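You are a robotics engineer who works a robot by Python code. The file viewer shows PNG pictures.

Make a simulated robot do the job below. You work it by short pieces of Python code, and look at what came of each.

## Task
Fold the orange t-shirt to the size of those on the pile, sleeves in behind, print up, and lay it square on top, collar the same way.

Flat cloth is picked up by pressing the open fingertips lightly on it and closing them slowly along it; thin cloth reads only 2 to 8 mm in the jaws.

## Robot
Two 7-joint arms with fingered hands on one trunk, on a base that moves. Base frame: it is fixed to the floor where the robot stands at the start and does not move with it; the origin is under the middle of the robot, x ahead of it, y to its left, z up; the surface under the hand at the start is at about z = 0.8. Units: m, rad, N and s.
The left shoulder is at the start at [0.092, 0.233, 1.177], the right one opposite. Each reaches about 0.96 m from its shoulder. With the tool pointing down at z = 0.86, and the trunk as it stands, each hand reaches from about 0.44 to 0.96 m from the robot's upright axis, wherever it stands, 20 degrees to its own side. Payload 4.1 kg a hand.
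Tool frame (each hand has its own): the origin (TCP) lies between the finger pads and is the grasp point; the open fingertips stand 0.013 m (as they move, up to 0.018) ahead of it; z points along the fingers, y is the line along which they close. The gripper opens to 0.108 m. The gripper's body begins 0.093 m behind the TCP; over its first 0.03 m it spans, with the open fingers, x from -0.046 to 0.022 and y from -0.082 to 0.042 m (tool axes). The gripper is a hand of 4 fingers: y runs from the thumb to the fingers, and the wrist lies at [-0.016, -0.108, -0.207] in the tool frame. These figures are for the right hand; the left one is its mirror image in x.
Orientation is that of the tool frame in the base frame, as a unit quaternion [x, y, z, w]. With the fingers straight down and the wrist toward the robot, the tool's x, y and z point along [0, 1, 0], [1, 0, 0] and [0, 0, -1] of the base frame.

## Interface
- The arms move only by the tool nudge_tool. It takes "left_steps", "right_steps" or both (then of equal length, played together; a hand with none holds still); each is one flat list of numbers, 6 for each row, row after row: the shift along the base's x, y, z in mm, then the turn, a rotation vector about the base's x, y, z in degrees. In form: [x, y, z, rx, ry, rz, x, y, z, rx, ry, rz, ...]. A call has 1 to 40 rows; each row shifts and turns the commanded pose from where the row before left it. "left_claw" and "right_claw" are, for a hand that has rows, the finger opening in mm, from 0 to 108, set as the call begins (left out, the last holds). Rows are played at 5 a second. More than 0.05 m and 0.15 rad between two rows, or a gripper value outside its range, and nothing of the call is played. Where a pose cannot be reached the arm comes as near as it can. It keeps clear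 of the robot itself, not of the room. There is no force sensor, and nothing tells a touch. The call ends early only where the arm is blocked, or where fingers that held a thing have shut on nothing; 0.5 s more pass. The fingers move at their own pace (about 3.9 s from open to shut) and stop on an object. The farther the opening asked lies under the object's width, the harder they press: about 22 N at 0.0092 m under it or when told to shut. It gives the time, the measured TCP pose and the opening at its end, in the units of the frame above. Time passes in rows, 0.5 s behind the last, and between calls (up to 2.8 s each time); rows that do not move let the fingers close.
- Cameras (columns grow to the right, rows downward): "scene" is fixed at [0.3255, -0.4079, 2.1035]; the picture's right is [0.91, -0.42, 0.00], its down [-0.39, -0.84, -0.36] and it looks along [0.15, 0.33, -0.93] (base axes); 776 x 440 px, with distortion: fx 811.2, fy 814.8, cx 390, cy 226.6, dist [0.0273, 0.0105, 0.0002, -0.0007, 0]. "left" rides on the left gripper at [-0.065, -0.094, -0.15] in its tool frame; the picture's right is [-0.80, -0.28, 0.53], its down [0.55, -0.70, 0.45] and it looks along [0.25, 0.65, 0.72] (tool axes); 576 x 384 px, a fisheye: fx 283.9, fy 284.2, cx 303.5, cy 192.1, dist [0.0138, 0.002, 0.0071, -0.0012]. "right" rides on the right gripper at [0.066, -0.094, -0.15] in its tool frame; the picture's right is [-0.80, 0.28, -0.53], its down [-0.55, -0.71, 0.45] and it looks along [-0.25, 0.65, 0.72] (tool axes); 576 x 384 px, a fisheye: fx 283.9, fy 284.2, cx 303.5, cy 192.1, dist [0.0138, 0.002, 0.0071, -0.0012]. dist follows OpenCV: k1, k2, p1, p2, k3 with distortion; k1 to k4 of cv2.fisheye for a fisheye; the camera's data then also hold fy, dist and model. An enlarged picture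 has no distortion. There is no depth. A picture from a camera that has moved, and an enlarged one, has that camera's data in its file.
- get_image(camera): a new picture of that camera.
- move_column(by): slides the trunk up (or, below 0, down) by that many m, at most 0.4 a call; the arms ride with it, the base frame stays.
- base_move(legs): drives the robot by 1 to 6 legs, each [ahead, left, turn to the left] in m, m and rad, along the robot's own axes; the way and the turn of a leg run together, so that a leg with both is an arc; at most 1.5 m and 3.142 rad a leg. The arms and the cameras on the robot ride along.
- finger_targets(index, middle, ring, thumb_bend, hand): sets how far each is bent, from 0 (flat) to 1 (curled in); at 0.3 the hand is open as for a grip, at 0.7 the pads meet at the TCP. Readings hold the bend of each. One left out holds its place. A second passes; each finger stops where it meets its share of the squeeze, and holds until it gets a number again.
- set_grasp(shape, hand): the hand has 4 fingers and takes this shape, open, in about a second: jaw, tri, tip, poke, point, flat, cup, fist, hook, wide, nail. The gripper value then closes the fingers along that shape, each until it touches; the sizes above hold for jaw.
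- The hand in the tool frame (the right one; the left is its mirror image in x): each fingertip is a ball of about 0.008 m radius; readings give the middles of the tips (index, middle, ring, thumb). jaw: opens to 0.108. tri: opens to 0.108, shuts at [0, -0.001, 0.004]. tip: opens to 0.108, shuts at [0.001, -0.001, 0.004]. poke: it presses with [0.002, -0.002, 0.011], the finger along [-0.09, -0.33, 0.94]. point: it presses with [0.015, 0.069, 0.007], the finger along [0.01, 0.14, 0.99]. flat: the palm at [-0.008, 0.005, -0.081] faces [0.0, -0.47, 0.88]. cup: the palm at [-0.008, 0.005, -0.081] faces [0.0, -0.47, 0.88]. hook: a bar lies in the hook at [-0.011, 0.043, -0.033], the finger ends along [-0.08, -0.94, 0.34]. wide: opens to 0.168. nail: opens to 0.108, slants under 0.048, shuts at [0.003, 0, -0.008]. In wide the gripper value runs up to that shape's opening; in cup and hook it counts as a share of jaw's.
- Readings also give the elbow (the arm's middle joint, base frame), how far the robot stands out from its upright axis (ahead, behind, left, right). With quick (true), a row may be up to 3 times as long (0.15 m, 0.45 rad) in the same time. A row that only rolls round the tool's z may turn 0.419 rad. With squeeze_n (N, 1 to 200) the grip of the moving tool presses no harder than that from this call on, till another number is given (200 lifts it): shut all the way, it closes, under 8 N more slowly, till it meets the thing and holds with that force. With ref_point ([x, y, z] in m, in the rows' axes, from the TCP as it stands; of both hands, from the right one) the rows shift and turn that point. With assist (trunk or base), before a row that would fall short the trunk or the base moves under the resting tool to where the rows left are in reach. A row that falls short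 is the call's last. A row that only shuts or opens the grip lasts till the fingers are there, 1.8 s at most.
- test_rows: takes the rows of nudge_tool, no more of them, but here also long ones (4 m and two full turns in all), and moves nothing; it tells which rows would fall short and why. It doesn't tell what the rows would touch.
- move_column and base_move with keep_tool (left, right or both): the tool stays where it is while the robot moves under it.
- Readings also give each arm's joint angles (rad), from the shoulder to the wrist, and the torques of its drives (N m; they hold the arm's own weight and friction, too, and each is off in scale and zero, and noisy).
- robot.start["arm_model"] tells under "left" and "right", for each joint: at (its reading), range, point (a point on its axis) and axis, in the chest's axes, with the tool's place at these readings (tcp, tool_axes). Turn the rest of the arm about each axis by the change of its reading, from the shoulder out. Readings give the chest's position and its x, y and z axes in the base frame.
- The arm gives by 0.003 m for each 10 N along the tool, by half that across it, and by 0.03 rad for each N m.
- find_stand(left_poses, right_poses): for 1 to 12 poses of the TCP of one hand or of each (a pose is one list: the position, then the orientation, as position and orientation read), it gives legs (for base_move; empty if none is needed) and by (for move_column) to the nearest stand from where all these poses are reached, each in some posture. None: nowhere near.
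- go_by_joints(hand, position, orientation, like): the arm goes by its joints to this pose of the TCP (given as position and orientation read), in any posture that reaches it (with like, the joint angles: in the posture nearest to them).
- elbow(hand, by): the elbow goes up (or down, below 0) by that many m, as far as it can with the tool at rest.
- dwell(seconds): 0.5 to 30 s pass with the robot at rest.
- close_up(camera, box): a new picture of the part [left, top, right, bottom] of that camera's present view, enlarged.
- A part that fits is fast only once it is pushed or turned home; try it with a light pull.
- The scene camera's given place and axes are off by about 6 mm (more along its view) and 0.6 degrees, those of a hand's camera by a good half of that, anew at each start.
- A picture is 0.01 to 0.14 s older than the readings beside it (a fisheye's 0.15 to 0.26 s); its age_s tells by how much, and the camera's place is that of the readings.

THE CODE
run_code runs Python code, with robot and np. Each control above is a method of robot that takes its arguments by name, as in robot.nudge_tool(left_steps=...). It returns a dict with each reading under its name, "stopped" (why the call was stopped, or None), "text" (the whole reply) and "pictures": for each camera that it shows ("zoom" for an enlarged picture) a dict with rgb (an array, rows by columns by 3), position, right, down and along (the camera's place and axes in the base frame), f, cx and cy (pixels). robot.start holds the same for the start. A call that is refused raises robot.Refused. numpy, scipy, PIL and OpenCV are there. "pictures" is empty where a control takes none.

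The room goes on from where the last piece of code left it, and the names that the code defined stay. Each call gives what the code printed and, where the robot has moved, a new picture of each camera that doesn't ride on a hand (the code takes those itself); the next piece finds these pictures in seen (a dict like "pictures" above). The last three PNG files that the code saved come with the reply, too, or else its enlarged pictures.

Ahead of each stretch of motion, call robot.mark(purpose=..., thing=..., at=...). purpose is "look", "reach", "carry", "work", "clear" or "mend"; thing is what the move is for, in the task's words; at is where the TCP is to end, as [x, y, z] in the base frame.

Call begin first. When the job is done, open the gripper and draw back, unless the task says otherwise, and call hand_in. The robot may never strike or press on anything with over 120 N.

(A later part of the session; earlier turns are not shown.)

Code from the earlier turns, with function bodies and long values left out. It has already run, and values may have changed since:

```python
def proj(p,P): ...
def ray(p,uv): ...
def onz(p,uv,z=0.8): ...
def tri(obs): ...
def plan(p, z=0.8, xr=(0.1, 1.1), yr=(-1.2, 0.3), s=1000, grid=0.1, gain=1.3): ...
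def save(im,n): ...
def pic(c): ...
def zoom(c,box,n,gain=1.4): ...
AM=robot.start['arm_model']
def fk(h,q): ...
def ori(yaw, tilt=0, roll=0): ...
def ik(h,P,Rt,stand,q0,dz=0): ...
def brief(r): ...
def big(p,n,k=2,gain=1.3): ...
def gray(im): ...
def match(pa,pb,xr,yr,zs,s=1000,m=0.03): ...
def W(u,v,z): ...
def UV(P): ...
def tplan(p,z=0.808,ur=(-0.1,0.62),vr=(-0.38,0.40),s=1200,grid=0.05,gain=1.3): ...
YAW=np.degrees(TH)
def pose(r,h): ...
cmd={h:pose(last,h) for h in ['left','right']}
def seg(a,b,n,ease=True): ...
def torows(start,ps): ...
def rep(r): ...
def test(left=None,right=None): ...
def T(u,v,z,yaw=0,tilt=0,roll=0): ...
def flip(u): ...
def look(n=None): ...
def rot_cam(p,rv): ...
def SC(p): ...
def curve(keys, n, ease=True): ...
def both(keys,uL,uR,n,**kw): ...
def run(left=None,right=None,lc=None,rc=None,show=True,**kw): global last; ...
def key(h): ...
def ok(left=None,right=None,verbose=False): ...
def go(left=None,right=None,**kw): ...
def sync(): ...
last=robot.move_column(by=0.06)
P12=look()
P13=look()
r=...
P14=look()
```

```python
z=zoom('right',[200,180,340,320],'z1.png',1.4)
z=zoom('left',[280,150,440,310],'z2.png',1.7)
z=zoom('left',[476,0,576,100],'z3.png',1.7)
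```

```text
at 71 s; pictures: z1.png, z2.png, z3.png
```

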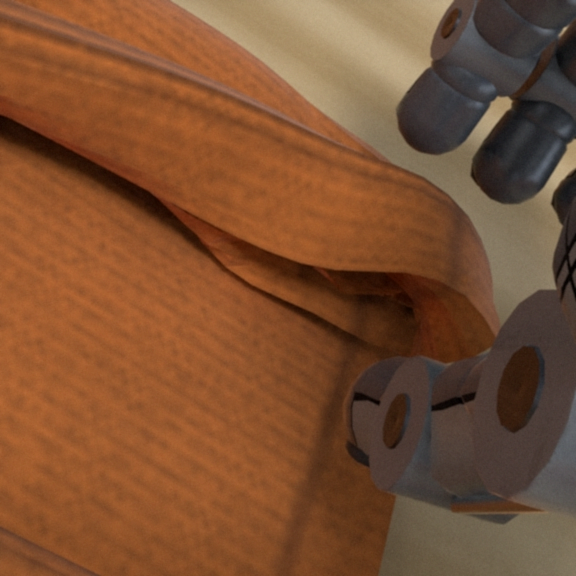

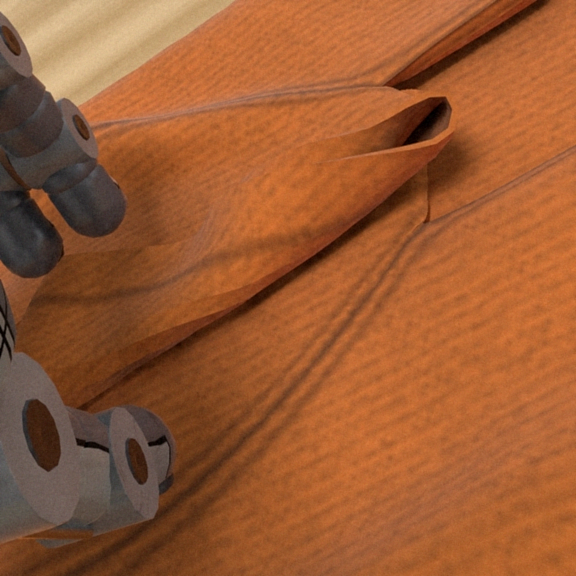

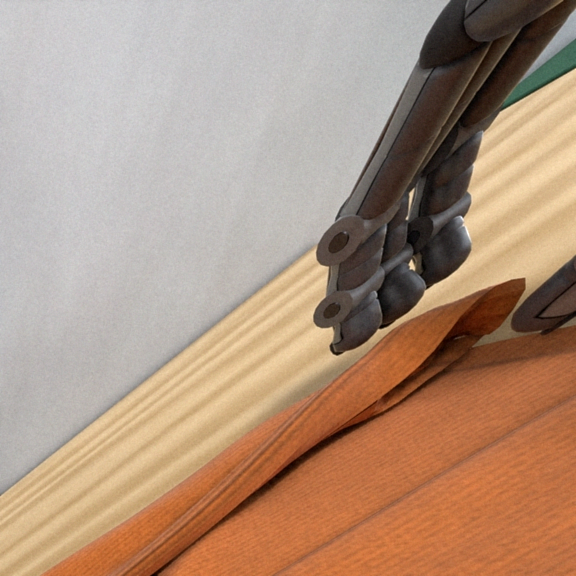

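```python
def segd(a,b,c,d):
    t=np.linspace(0,1,12)[:,None]; A=a+(b-a)*t; B=c+(d-c)*t
    return np.min(np.linalg.norm(A[:,None]-B[None],axis=-1))
def caps(h,P,Rt,pts):
    s=1 if h=='right' else -1
    tl=lambda v:P+Rt@np.array([s*v[0],v[1],v[2]])
    return {'upper':(pts[1],pts[3],0.06),'fore':(pts[3],pts[5],0.05),'w6':(pts[5],pts[6],0.055),'wr':(pts[6],tl([-0.016,-0.08,-0.16]),0.05),'hand':(tl([-0.013,-0.06,-0.13]),tl([-0.013,0.02,-0.07]),0.04),'fing':(tl([-0.013,0.02,-0.07]),tl([-0.01,0,0]),0.028),'cam':(tl([0.03,-0.094,-0.16]),tl([0.066,-0.094,-0.15]),0.022)}
def standb(u,v,hd): p=W(u,v,0); return (p[0],p[1],YAW+hd)
def check(stand,Ls,Rs,dz,qL=None,qR=None,verbose=True):
    q={'left':np.array(qL if qL is not None else last['left_joint angles']),'right':np.array(qR if qR is not None else last['right_joint angles'])}
    worst=0;mind=1;mm=9
    for a,b in zip(Ls,Rs):
        C={};s=''
        for h,(P,Rt) in(('left',a),('right',b)):
            q[h],e,pts=ik(h,P,Rt,stand,q[h],dz); C[h]=caps(h,P,Rt,pts); worst=max(worst,e)
            rg=np.array(AM[h]['range']); m=np.min(np.minimum(q[h]-rg[:,0],rg[:,1]-q[h])); mm=min(mm,m)
            s+=f'{h[0]} e{e:.3f} q{q[h].round(1)} elb{UV(pts[3]).round(2)} | '
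        d=min((segd(x[0],x[1],y[0],y[1])-x[2]-y[2],i,j) for i,x in C['left'].items() for j,y in C['right'].items()); mind=min(mind,d[0])
        if verbose: print(s,round(d[0],3),d[1:])
    return round(worst,4),round(mind,3),round(mm,2)
print('robot uv',UV(np.array([-0.068,-0.1317,0])))
st=(-0.069,-0.130,-6.8)
def foldkeys(vs,ve,u0,yaw,t1): return [(u0,vs,0.813,yaw,0),(0.39,vs,0.93,yaw,0),(0.25,(vs+ve)/2,0.99,yaw,t1/2),(0.12,ve,0.92,yaw,t1),(0.055,ve,0.84,yaw,t1)]
for name,kl,kr in [('L far',foldkeys(0.04,0.025,0.449,-90,-20),foldkeys(-0.112,-0.127,0.462,90,20)),('L near',foldkeys(-0.112,-0.127,0.462,-90,-20),foldkeys(0.04,0.025,0.449,90,20))]:
    print(name)
    Ls=[T(0.4,kl[0][1],0.9,-45)]+[T(*k) for k in kl]; Rs=[T(0.2,kr[0][1],0.9,45)]+[T(*k) for k in kr]
    print(check(st,Ls,Rs,0.06)); ok(Ls,Rs,True)
```

```text
robot uv [ 0.22264092 -0.61822497  0.        ]
L far
l e0.000 q[ 0.7  0.8 -0.8  1.9  1.  -1.1  0.2] elb[ 0.7  -0.29  1.05] | r e0.000 q[ 0.6  0.6 -0.9  2.3  0.6 -1.4  0.6] elb[-0.18 -0.29  0.98] |  0.163 ('hand', 'hand')
l e0.000 q[ 0.8  0.7 -0.6  1.4  1.5 -1.3 -1. ] elb[ 0.67 -0.27  1.03] | r e0.000 q[ 0.9  0.1 -1.1  1.5  1.  -1.1 -0.2] elb[ 0.04 -0.23  0.99] |  0.062 ('cam', 'hand')
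l e0.000 q[ 0.9  0.7 -0.6  1.6  1.6 -1.4 -0.8] elb[ 0.66 -0.24  1.07] | r e0.000 q[ 1.   0.3 -1.   1.9  1.1 -1.3 -0. ] elb[-0.03 -0.2   1.03] |  0.069 ('cam', 'hand')
l e0.000 q[ 1.1  0.5 -0.8  1.6  1.4 -1.5 -0.4] elb[ 0.56 -0.18  1.11] | r e0.000 q[ 0.8  0.6 -0.7  2.2  1.3 -1.3 -0.1] elb[-0.17 -0.24  1.02] |  0.069 ('cam', 'hand')
l e0.000 q[ 1.2  0.2 -1.   1.3  1.2 -1.5 -0.4] elb[ 0.42 -0.16  1.11] | r e0.000 q[ 0.4  0.8 -0.4  2.2  1.6 -1.2 -0.6] elb[-0.26 -0.37  0.98] |  0.069 ('cam', 'hand')
l e0.000 q[ 1.3 -0.  -1.1  0.9  1.2 -1.3 -0.5] elb[ 0.34 -0.19  1.1 ] | r e0.000 q[ 0.3  0.8 -0.4  2.   1.7 -1.2 -0.9] elb[-0.27 -0.42  0.97] |  0.069 ('cam', 'hand')
(np.float64(0.0001), np.float64(0.062), np.float64(0.23))
every row is in reach
left fingertips at the last pose, as now bent (base frame): [[0.539, -0.399, 0.827], [0.558, -0.402, 0.827], [0.575, -0.405, 0.831], [0.556, -0.349, 0.848]]
right fingertips at the last pose, as now bent (base frame): [[0.394, -0.329, 0.846], [0.413, -0.331, 0.847], [0.43, -0.334, 0.85], [0.398, -0.382, 0.829]]
L near
l e0.000 q[ 0.7  1.1 -1.   2.4  0.8 -1.   0.6] elb[ 0.78 -0.35  1.1 ] | r e0.000 q[ 0.8  0.5 -0.8  1.8  0.8 -1.3  0.3] elb[-0.13 -0.24  1.  ] |  0.163 ('hand', 'hand')
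l e0.000 q[ 0.6  1.1 -0.8  2.   1.6 -1.  -0.8] elb[ 0.78 -0.37  1.08] | r e0.000 q[ 1.1 -0.1 -0.8  0.8  1.2 -1.1 -0.8] elb[ 0.13 -0.21  1.06] |  0.072 ('hand', 'hand')
l e0.000 q[ 0.8  1.1 -0.8  2.2  1.6 -1.1 -0.5] elb[ 0.76 -0.32  1.11] | r e0.000 q[ 1.1  0.1 -0.7  1.2  1.2 -1.3 -0.5] elb[ 0.04 -0.18  1.07] |  0.069 ('hand', 'cam')
l e0.000 q[ 1.1  0.7 -0.9  2.2  1.4 -1.4 -0. ] elb[ 0.64 -0.2   1.13] | r e0.000 q[ 0.9  0.4 -0.5  1.6  1.4 -1.4 -0.5] elb[-0.09 -0.2   1.04] |  0.069 ('hand', 'cam')
l e0.000 q[ 1.2  0.3 -1.2  1.9  1.2 -1.4  0.1] elb[ 0.49 -0.16  1.11] | r e0.000 q[ 0.7  0.5 -0.3  1.6  1.6 -1.4 -0.9] elb[-0.17 -0.27  0.99] |  0.069 ('hand', 'cam')
l e0.000 q[ 1.2  0.2 -1.3  1.6  1.1 -1.3  0.1] elb[ 0.42 -0.18  1.07] | r e0.000 q[ 0.6  0.6 -0.3  1.4  1.6 -1.4 -1.1] elb[-0.18 -0.3   0.97] |  0.069 ('hand', 'cam')
(np.float64(0.0001), np.float64(0.069), np.float64(0.14))
every row is in reach
left fingertips at the last pose, as now bent (base frame): [[0.388, -0.38, 0.827], [0.407, -0.383, 0.827], [0.424, -0.387, 0.831], [0.405, -0.331, 0.848]]
right fingertips at the last pose, as now bent (base frame): [[0.545, -0.348, 0.846], [0.564, -0.349, 0.847], [0.581, -0.352, 0.85], [0.549, -0.401, 0.829]]
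at 71 s; pictures: scene
```

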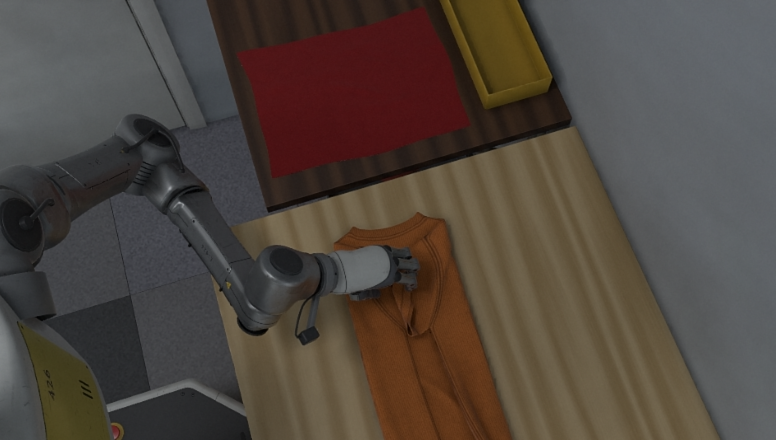

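```python
robot.mark(purpose='work',thing='orange t-shirt, smooth the cuff and hem flap',at=list(W(0.345,-0.112,0.833)))
r=go(left=curve([key('left'),(0.357,-0.062,0.836,0,0),(0.346,-0.08,0.833,0,-6),(0.346,-0.112,0.833,0,-6),(0.35,-0.122,0.85,0,-6)],10),
     right=curve([key('right'),(0.035,-0.002,0.836,0,0),(0.035,-0.02,0.833,0,-6),(0.035,-0.042,0.833,0,-6),(0.036,-0.05,0.85,0,-6)],10))
robot.mark(purpose='reach',thing='orange t-shirt, shoulders',at=list(W(0.462,-0.112,0.87)))
r=go(left=curve([key('left'),(0.38,-0.115,0.89,-20,-3),(0.44,-0.112,0.895,-60,0),(0.462,-0.112,0.87,-88,0)],18),
     right=curve([key('right'),(0.10,-0.03,0.90,15,-3),(0.30,0.03,0.91,60,0),(0.445,0.04,0.87,92,0)],18),lc=42,rc=42)
P15=look()
save(np.hstack([tplan(P15['left'],0.808,(0.25,0.55),(-0.2,0.12),2000,0.025),tplan(P15['right'],0.808,(0.25,0.55),(-0.2,0.12),2000,0.025)]),'a.png')
```

```text
t73.0 left uvz [ 0.3504 -0.1212  0.8496] err mm [ 0.9  0.3 -0.4] rot [-0.   0.   0.2] w 0.0415 bend [0.55, 0.55, 0.55, 0.53] tq [14.93, 6.09, 5.02, 4.17, -1.25, 0.15, -0.01]
t73.0 right uvz [ 0.0357 -0.0501  0.8517] err mm [-0.1 -0.2  1.7] rot [ 0.2 -0.1 -0.1] w 0.0398 bend [0.55, 0.55, 0.55, 0.55] tq [15.27, 7.34, 8.39, 4.63, -1.06, 0.16, 0.14]
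t77.3 left uvz [ 0.4624 -0.111   0.87  ] err mm [1.1 0.3 0. ] rot [-0.3 -0.1 -0.1] w 0.0415 bend [0.55, 0.54, 0.55, 0.55] tq [14.54, 12.38, 8.36, 1.12, -0.18, 0.53, -0.05]
t77.3 right uvz [0.4455 0.0405 0.8711] err mm [0.5 0.4 1.1] rot [ 0.1 -0.  -0.3] w 0.0418 bend [0.55, 0.55, 0.54, 0.55] tq [23.87, 2.93, 8.18, 3.71, -0.3, 0.49, 0.15]
at 77 s; pictures: scene, r.png, l.png, a.png
```

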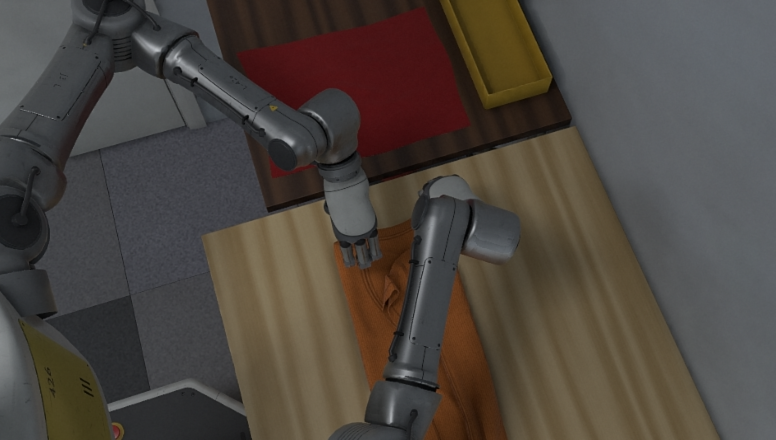

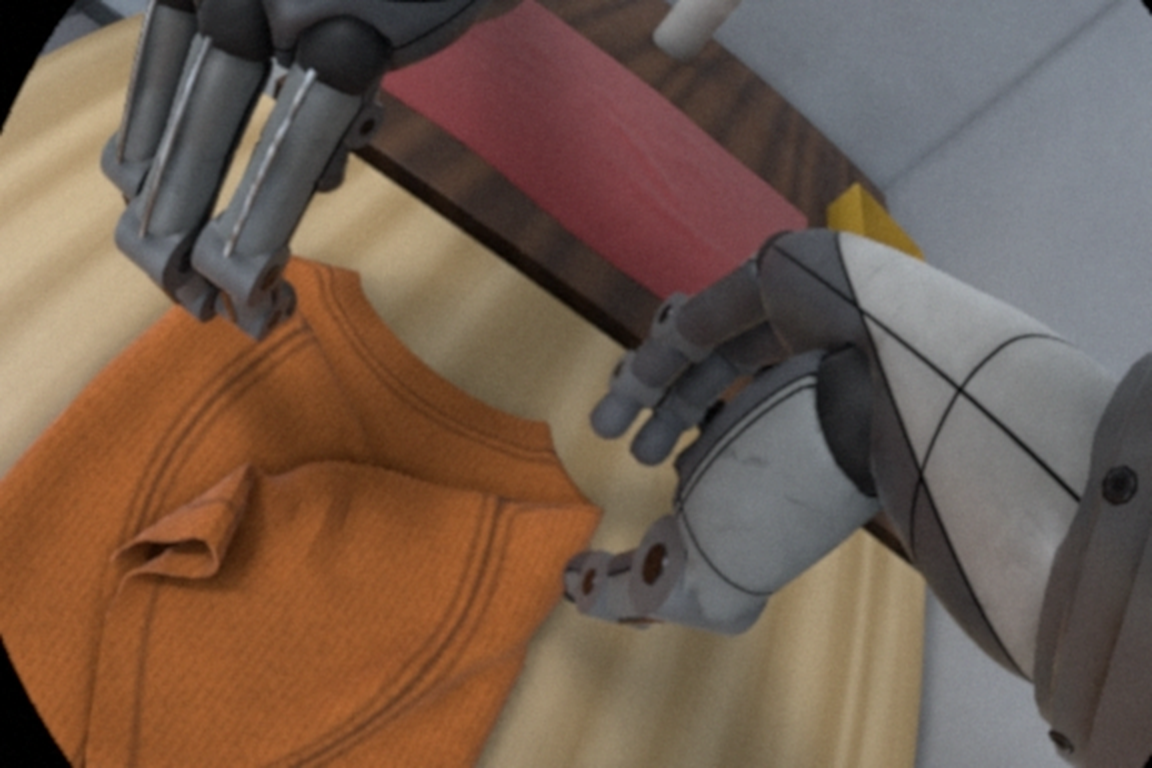

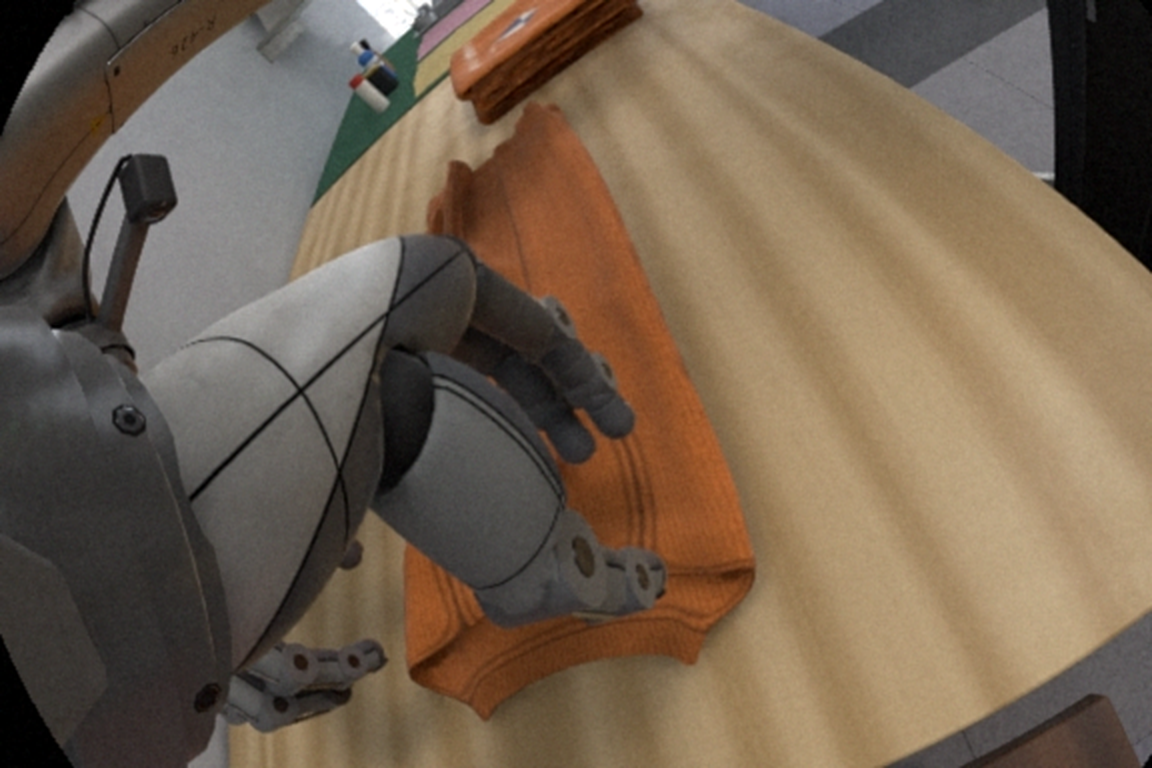

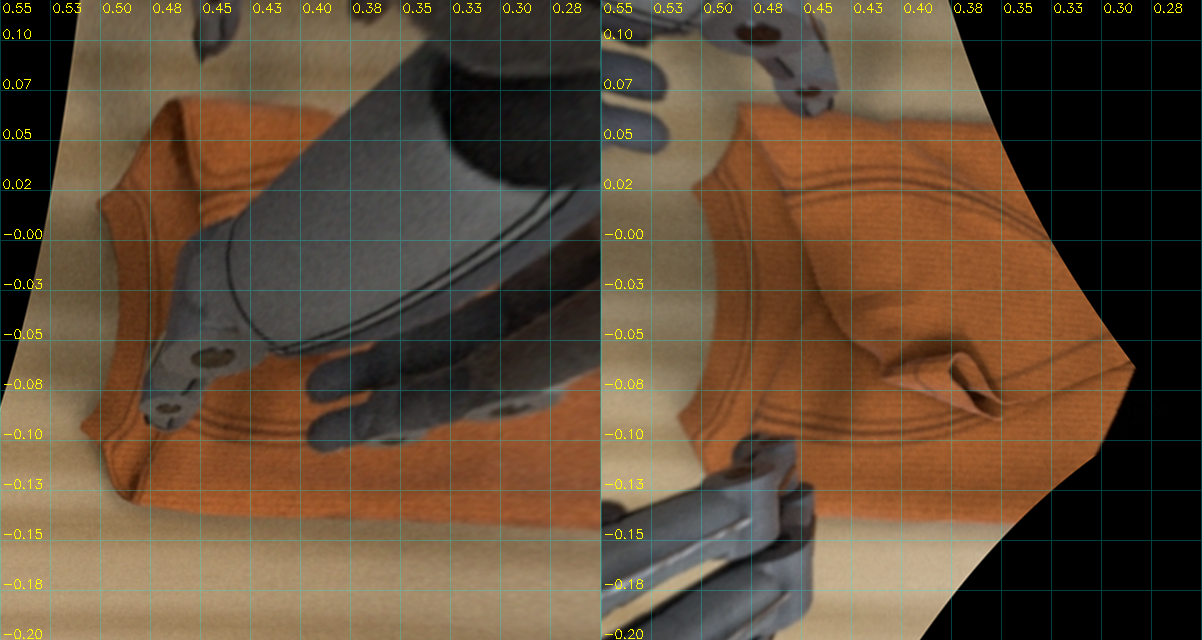

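```python
z=zoom('left',[200,30,310,130],'z1.png',1.4)
z2=zoom('left',[215,0,335,70],'z2.png',1.4)
z=zoom('scene',[420,300,540,440],'z3.png',1.6)
```

```text
at 77 s; pictures: z1.png, z2.png, z3.png
```

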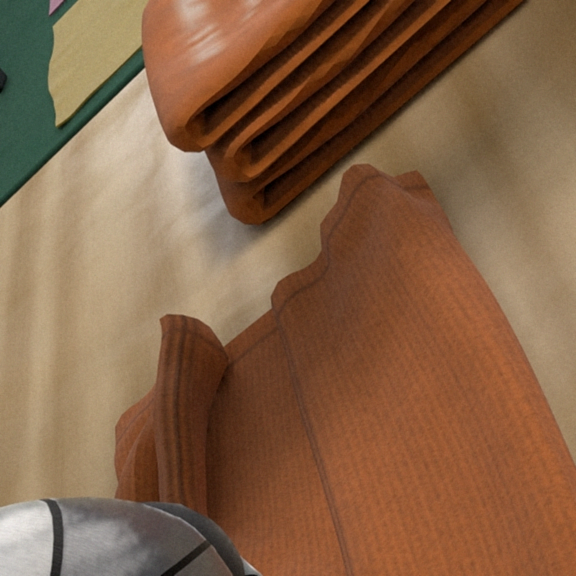

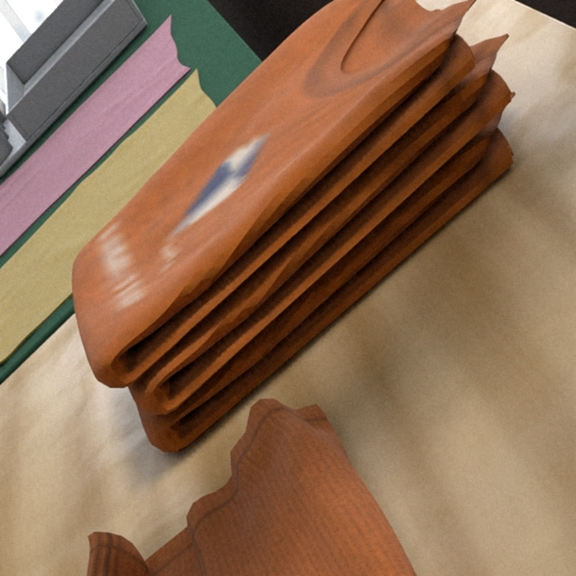

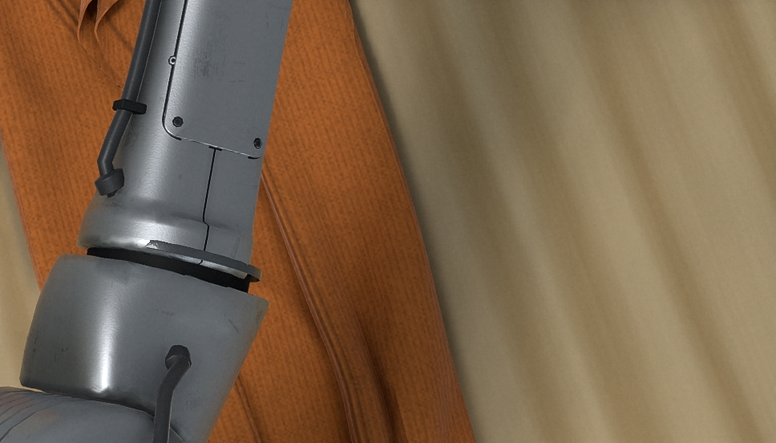

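```python
r=go(left=curve([key('left'),(0.463,-0.117,0.828,-88,2.5),(0.463,-0.117,0.8130,-88,2.5)],7),right=curve([key('right'),(0.447,0.041,0.828,92,-1),(0.447,0.041,0.8122,92,-1)],7))
P16=look()
```

```text
t79.2 left uvz [ 0.4637 -0.1162  0.8148] err mm [0.8 0.6 1.8] rot [-0.  -0.3 -0.1] w 0.042 bend [0.55, 0.55, 0.55, 0.55] tq [13.19, 12.85, 6.55, 1.67, -0.35, 0.25, 0.02]
t79.2 right uvz [0.449  0.0421 0.8156] err mm [1.3 1.9 3.4] rot [-0.2 -0.2 -0.1] w 0.0425 bend [0.55, 0.55, 0.54, 0.54] tq [20.08, 3.38, 5.6, 1.29, 0.06, -0.29, 0.22]
at 80 s; pictures: scene, r.png, l.png
```

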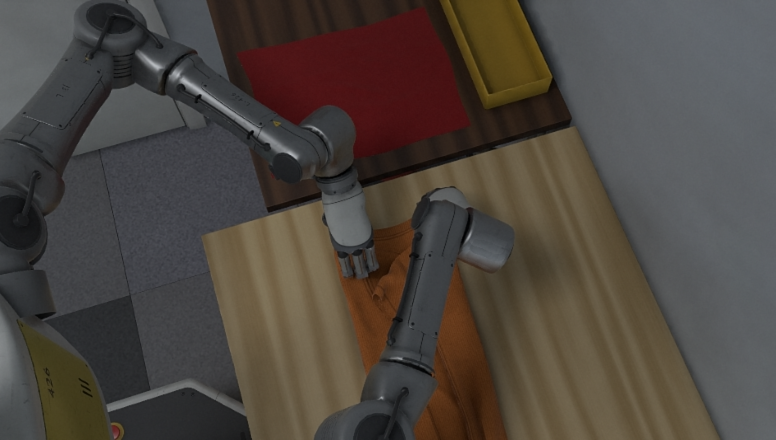

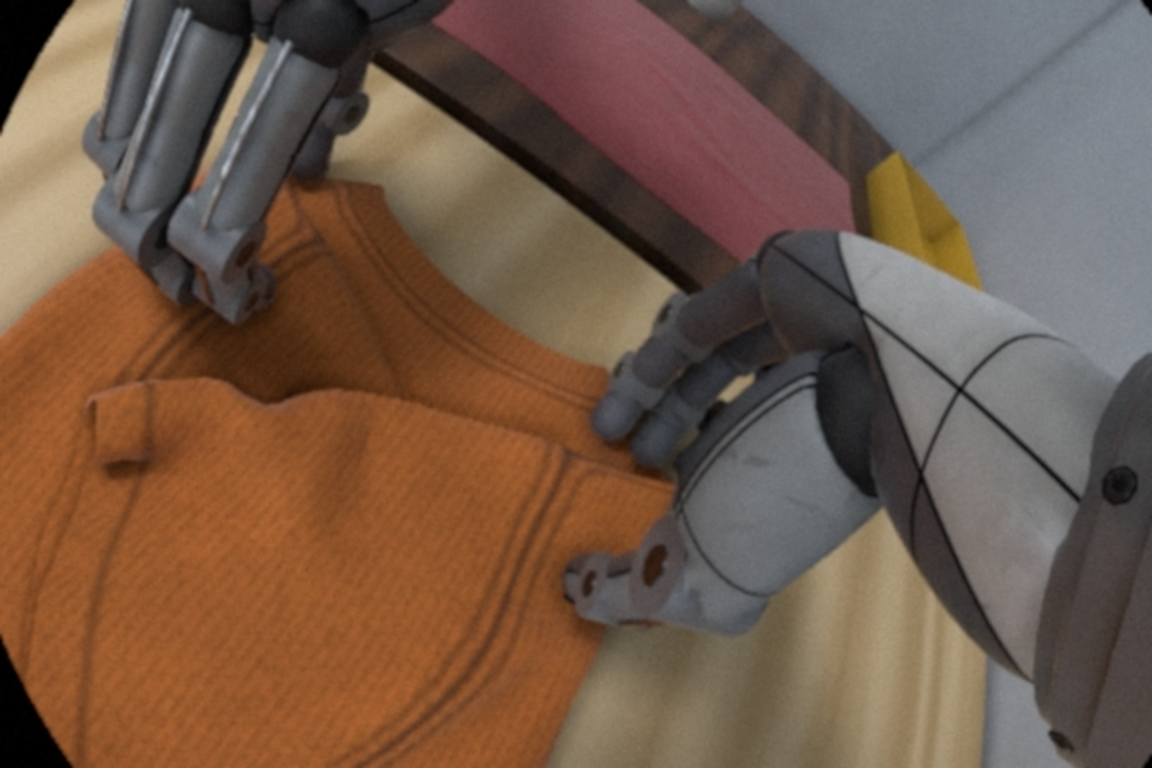

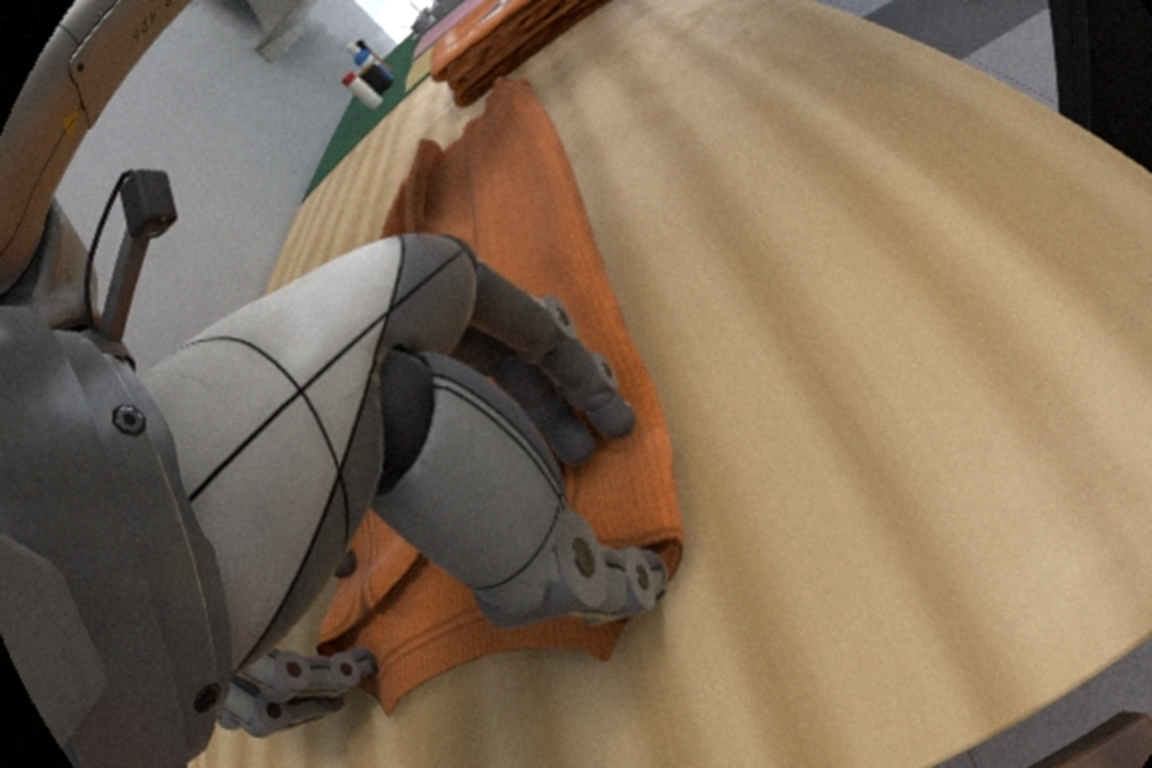

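```python
robot.mark(purpose='work',thing='orange t-shirt, pinch the shoulders',at=list(W(0.463,-0.117,0.812)))
r=go(left=seg(cmd['left'],T(0.463,-0.117,0.8118,-88,2.5),9,False),right=seg(cmd['right'],T(0.447,0.041,0.8120,92,-1),9,False),lc=0,rc=0)
print(r['left_fingertips'],r['right_fingertips'])
P17=look()
save(tplan(P17['left'],0.805,(-0.1,0.55),(-0.25,0.12),1600,0.025),'a.png')
```

```text
t84.6 left uvz [ 0.4634 -0.1155  0.8156] err mm [1.5 0.2 3.8] rot [-0.2 -0.3 -0.1] w 0.0 bend [0.69, 0.7, 0.71, 0.71] tq [11.01, 12.59, 4.33, 1.62, -0.22, -0.4, 0.15]
t84.6 right uvz [0.4483 0.0422 0.8162] err mm [1.4 1.2 4.2] rot [-0.  -0.  -0.3] w 0.0 bend [0.71, 0.71, 0.72, 0.66] tq [20.59, 3.49, 5.86, 1.47, -0.21, 0.21, 0.07]
[[-0.0109, 0.0068, 0.0042], [0.0105, 0.0066, 0.0039], [0.0263, 0.0018, 0.0009], [-0.001, -0.0078, 0.0025]] [[0.0092, -0.0009, 0.005], [-0.0083, 0.0, 0.0057], [-0.0266, 0.0009, 0.0], [0.0001, -0.0145, 0.0034]]
at 85 s; pictures: scene, r.png, l.png, a.png
```

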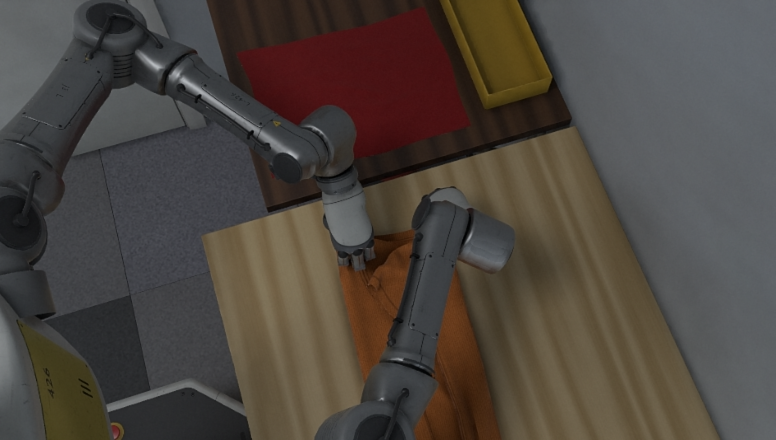

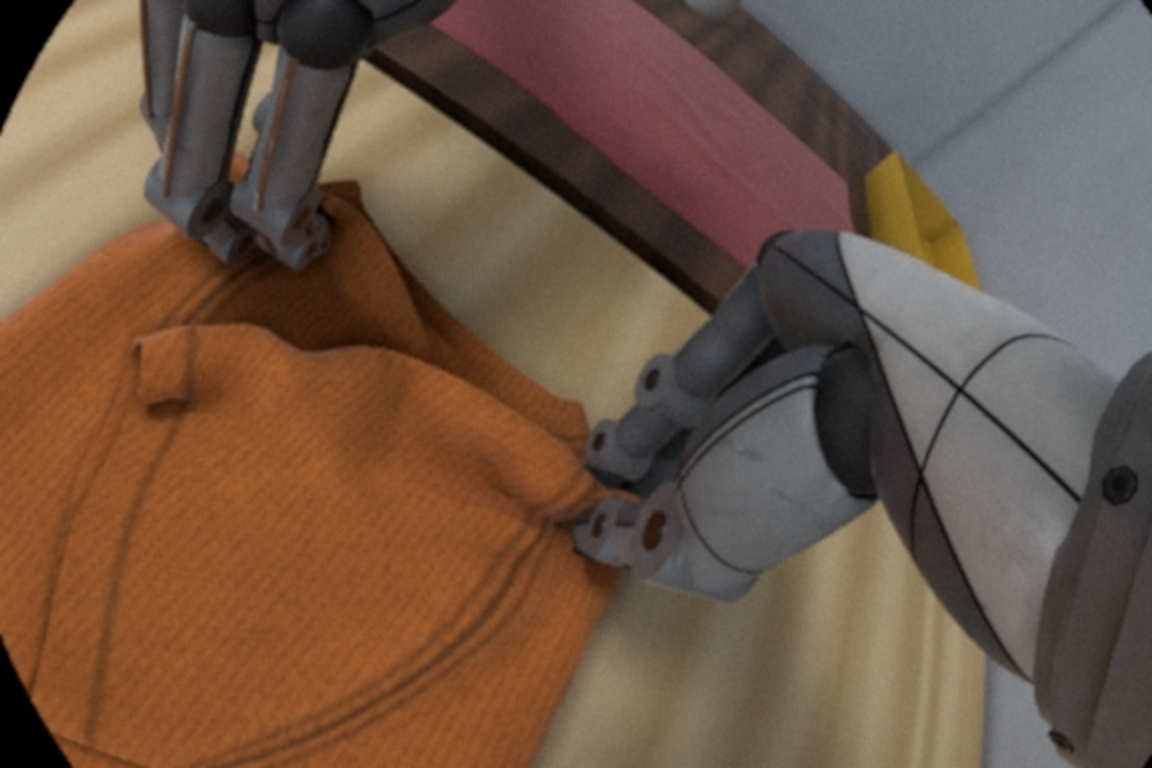

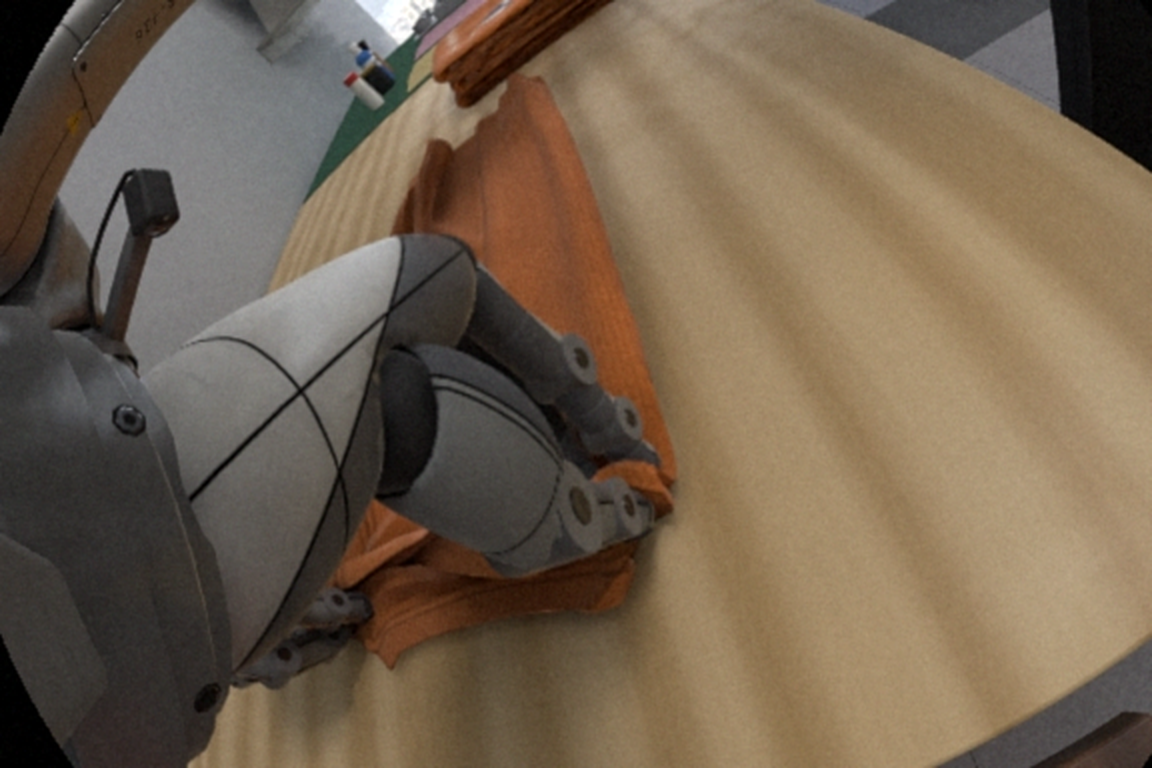

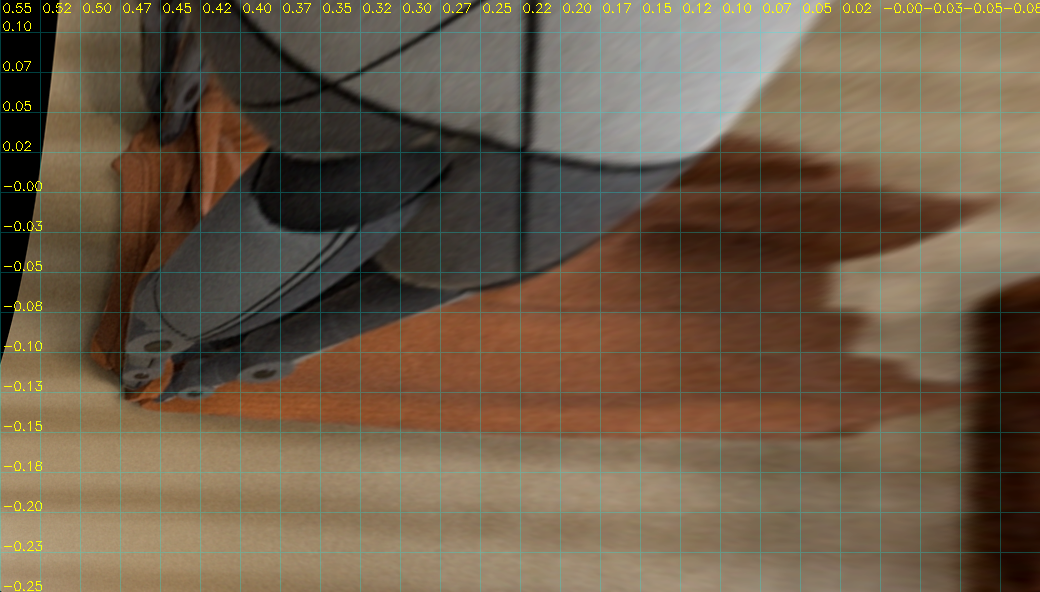

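```python
robot.mark(purpose='work',thing='orange t-shirt, fold the collar half over the hem half',at=list(W(0.077,-0.131,0.842)))
aL=curve([key('left'),(0.41,-0.119,0.875,-88,-3),(0.335,-0.122,0.938,-88,-10),(0.265,-0.124,0.965,-88,-15),(0.19,-0.127,0.938,-88,-21),(0.135,-0.129,0.895,-88,-25)],22)
aR=curve([key('right'),(0.397,0.040,0.872,92,3),(0.325,0.037,0.933,92,10),(0.258,0.035,0.958,92,15),(0.185,0.032,0.933,92,21),(0.131,0.030,0.893,92,25)],22)
r=go(left=aL,right=aR)
print(r['left_fingertips'],r['right_fingertips'],r['right_elbow'])
P18=look()
z=zoom('scene',[330,290,540,440],'z3.png',1.6)
```

```text
t90.2 left uvz [ 0.1343 -0.1286  0.8951] err mm [ 0.3 -0.7  0.1] rot [ 0.1  0.  -0. ] w 0.0 bend [0.69, 0.7, 0.71, 0.7] tq [19.97, 4.58, 8.52, 1.64, -0.73, 0.24, 0.18]
t90.2 right uvz [0.1315 0.0313 0.894 ] err mm [1.4 0.4 1. ] rot [-0.   0.3 -0.3] w 0.0 bend [0.71, 0.71, 0.72, 0.66] tq [21.74, 10.61, 10.96, 3.38, 0.34, 0.39, 0.16]
[[-0.0109, 0.0068, 0.0042], [0.0105, 0.0066, 0.0039], [0.0268, 0.0013, 0.0003], [-0.001, -0.0078, 0.0025]] [[0.0092, -0.0009, 0.005], [-0.0065, 0.0021, 0.0053], [-0.0266, 0.0009, 0.0], [-0.0005, -0.0134, 0.0032]] [0.24, -0.606, 1.051]
at 90 s; pictures: scene, r.png, l.png, z3.png
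```

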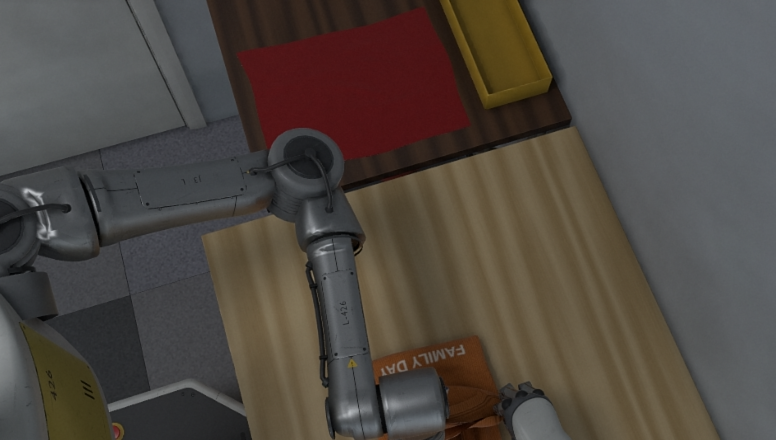

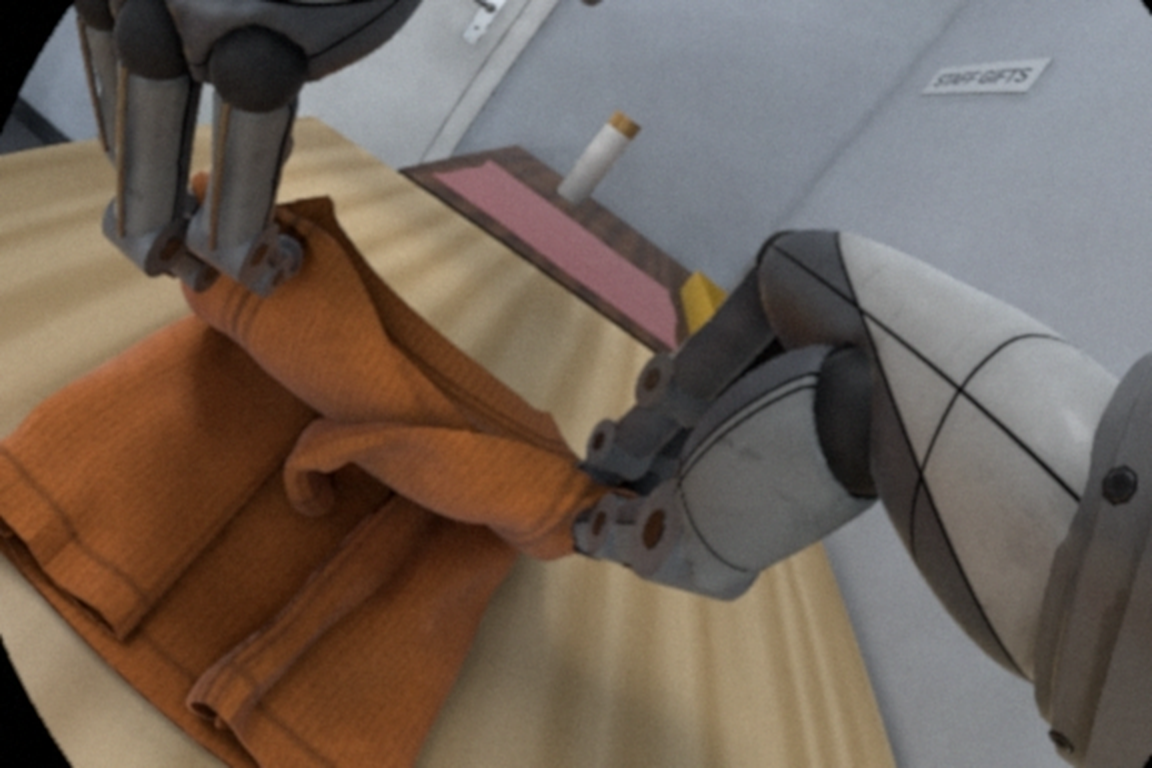

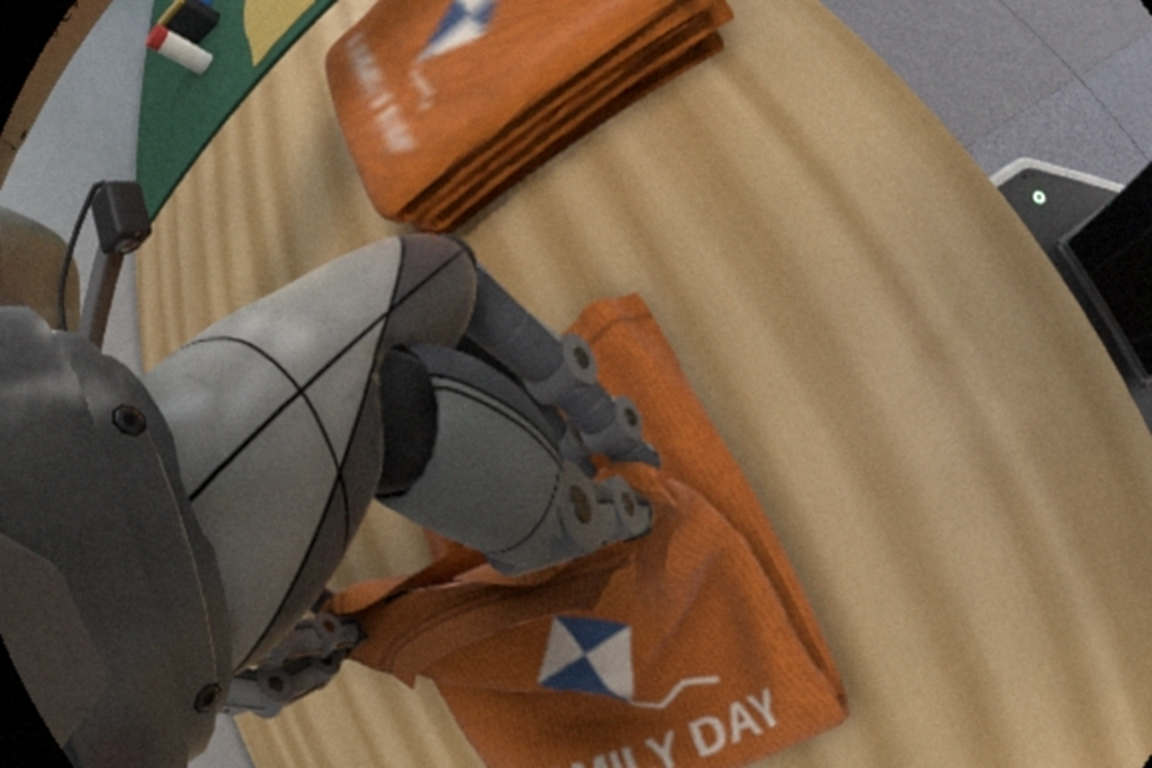

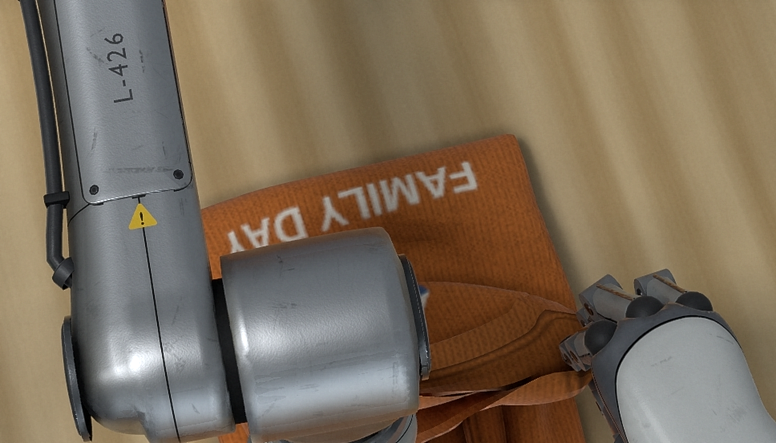

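```python
save(np.hstack([tplan(P18['left'],0.806,(-0.05,0.33),(-0.22,0.12),1400,0.025),tplan(P18['right'],0.806,(-0.05,0.2),(-0.22,0.12),1400,0.025),tplan(SC(P18['scene']),0.82,(0.05,0.33),(-0.22,0.12),1400,0.025)]),'a.png')
for n,(c,uv,zz) in {'hem near corner':(P18['left'],(319,147),0.81),'U near':(P18['left'],(423,356),0.812),'U far':(SC(P18['scene']),(477.5,336),0.82),'hem mid':(P18['right'],(50,340),0.803)}.items(): print(n,UV(onz(c,uv,zz)).round(3))
```

```text
hem near corner [ 0.044 -0.157  0.81 ]
U near [ 0.27  -0.149  0.812]
U far [0.26  0.046 0.82 ]
hem mid [ 0.033 -0.075  0.803]
at 90 s; pictures: a.png
```

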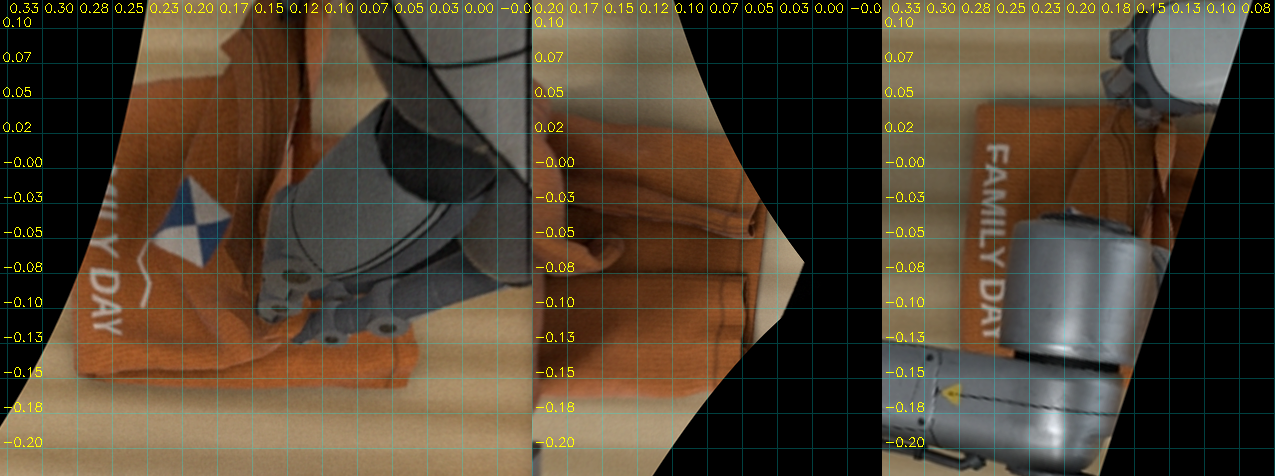

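```python
aL=curve([key('left'),(0.11,-0.137,0.865,-87,-30),(0.092,-0.141,0.838,-87,-32)],8)
aR=curve([key('right'),(0.11,0.022,0.863,93,30),(0.093,0.017,0.838,93,32)],8)
r=go(left=aL,right=aR)
print(r['right_elbow'],r['left_elbow'])
P19=look()
save(np.hstack([tplan(P19['left'],0.815,(-0.05,0.33),(-0.22,0.12),1400,0.025),tplan(SC(P19['scene']),0.82,(0.05,0.33),(-0.22,0.12),1400,0.025)]),'a.png')
```

```text
t92.3 left uvz [ 0.0917 -0.1406  0.838 ] err mm [ 0.3 -0.4  0. ] rot [0.2 0.3 0. ] w 0.0 bend [0.69, 0.7, 0.71, 0.7] tq [19.39, 2.92, 8.38, 2.29, -0.9, 0.29, 0.05]
t92.3 right uvz [0.094  0.0179 0.8398] err mm [1.1 0.9 1.8] rot [ 0.4  0.2 -0.3] w 0.0 bend [0.71, 0.71, 0.72, 0.66] tq [20.97, 10.95, 9.38, 4.05, 0.62, 0.09, 0.2]
[0.213, -0.602, 1.014] [0.396, 0.007, 1.09]
at 92 s; pictures: scene, r.png, l.png, a.png
```

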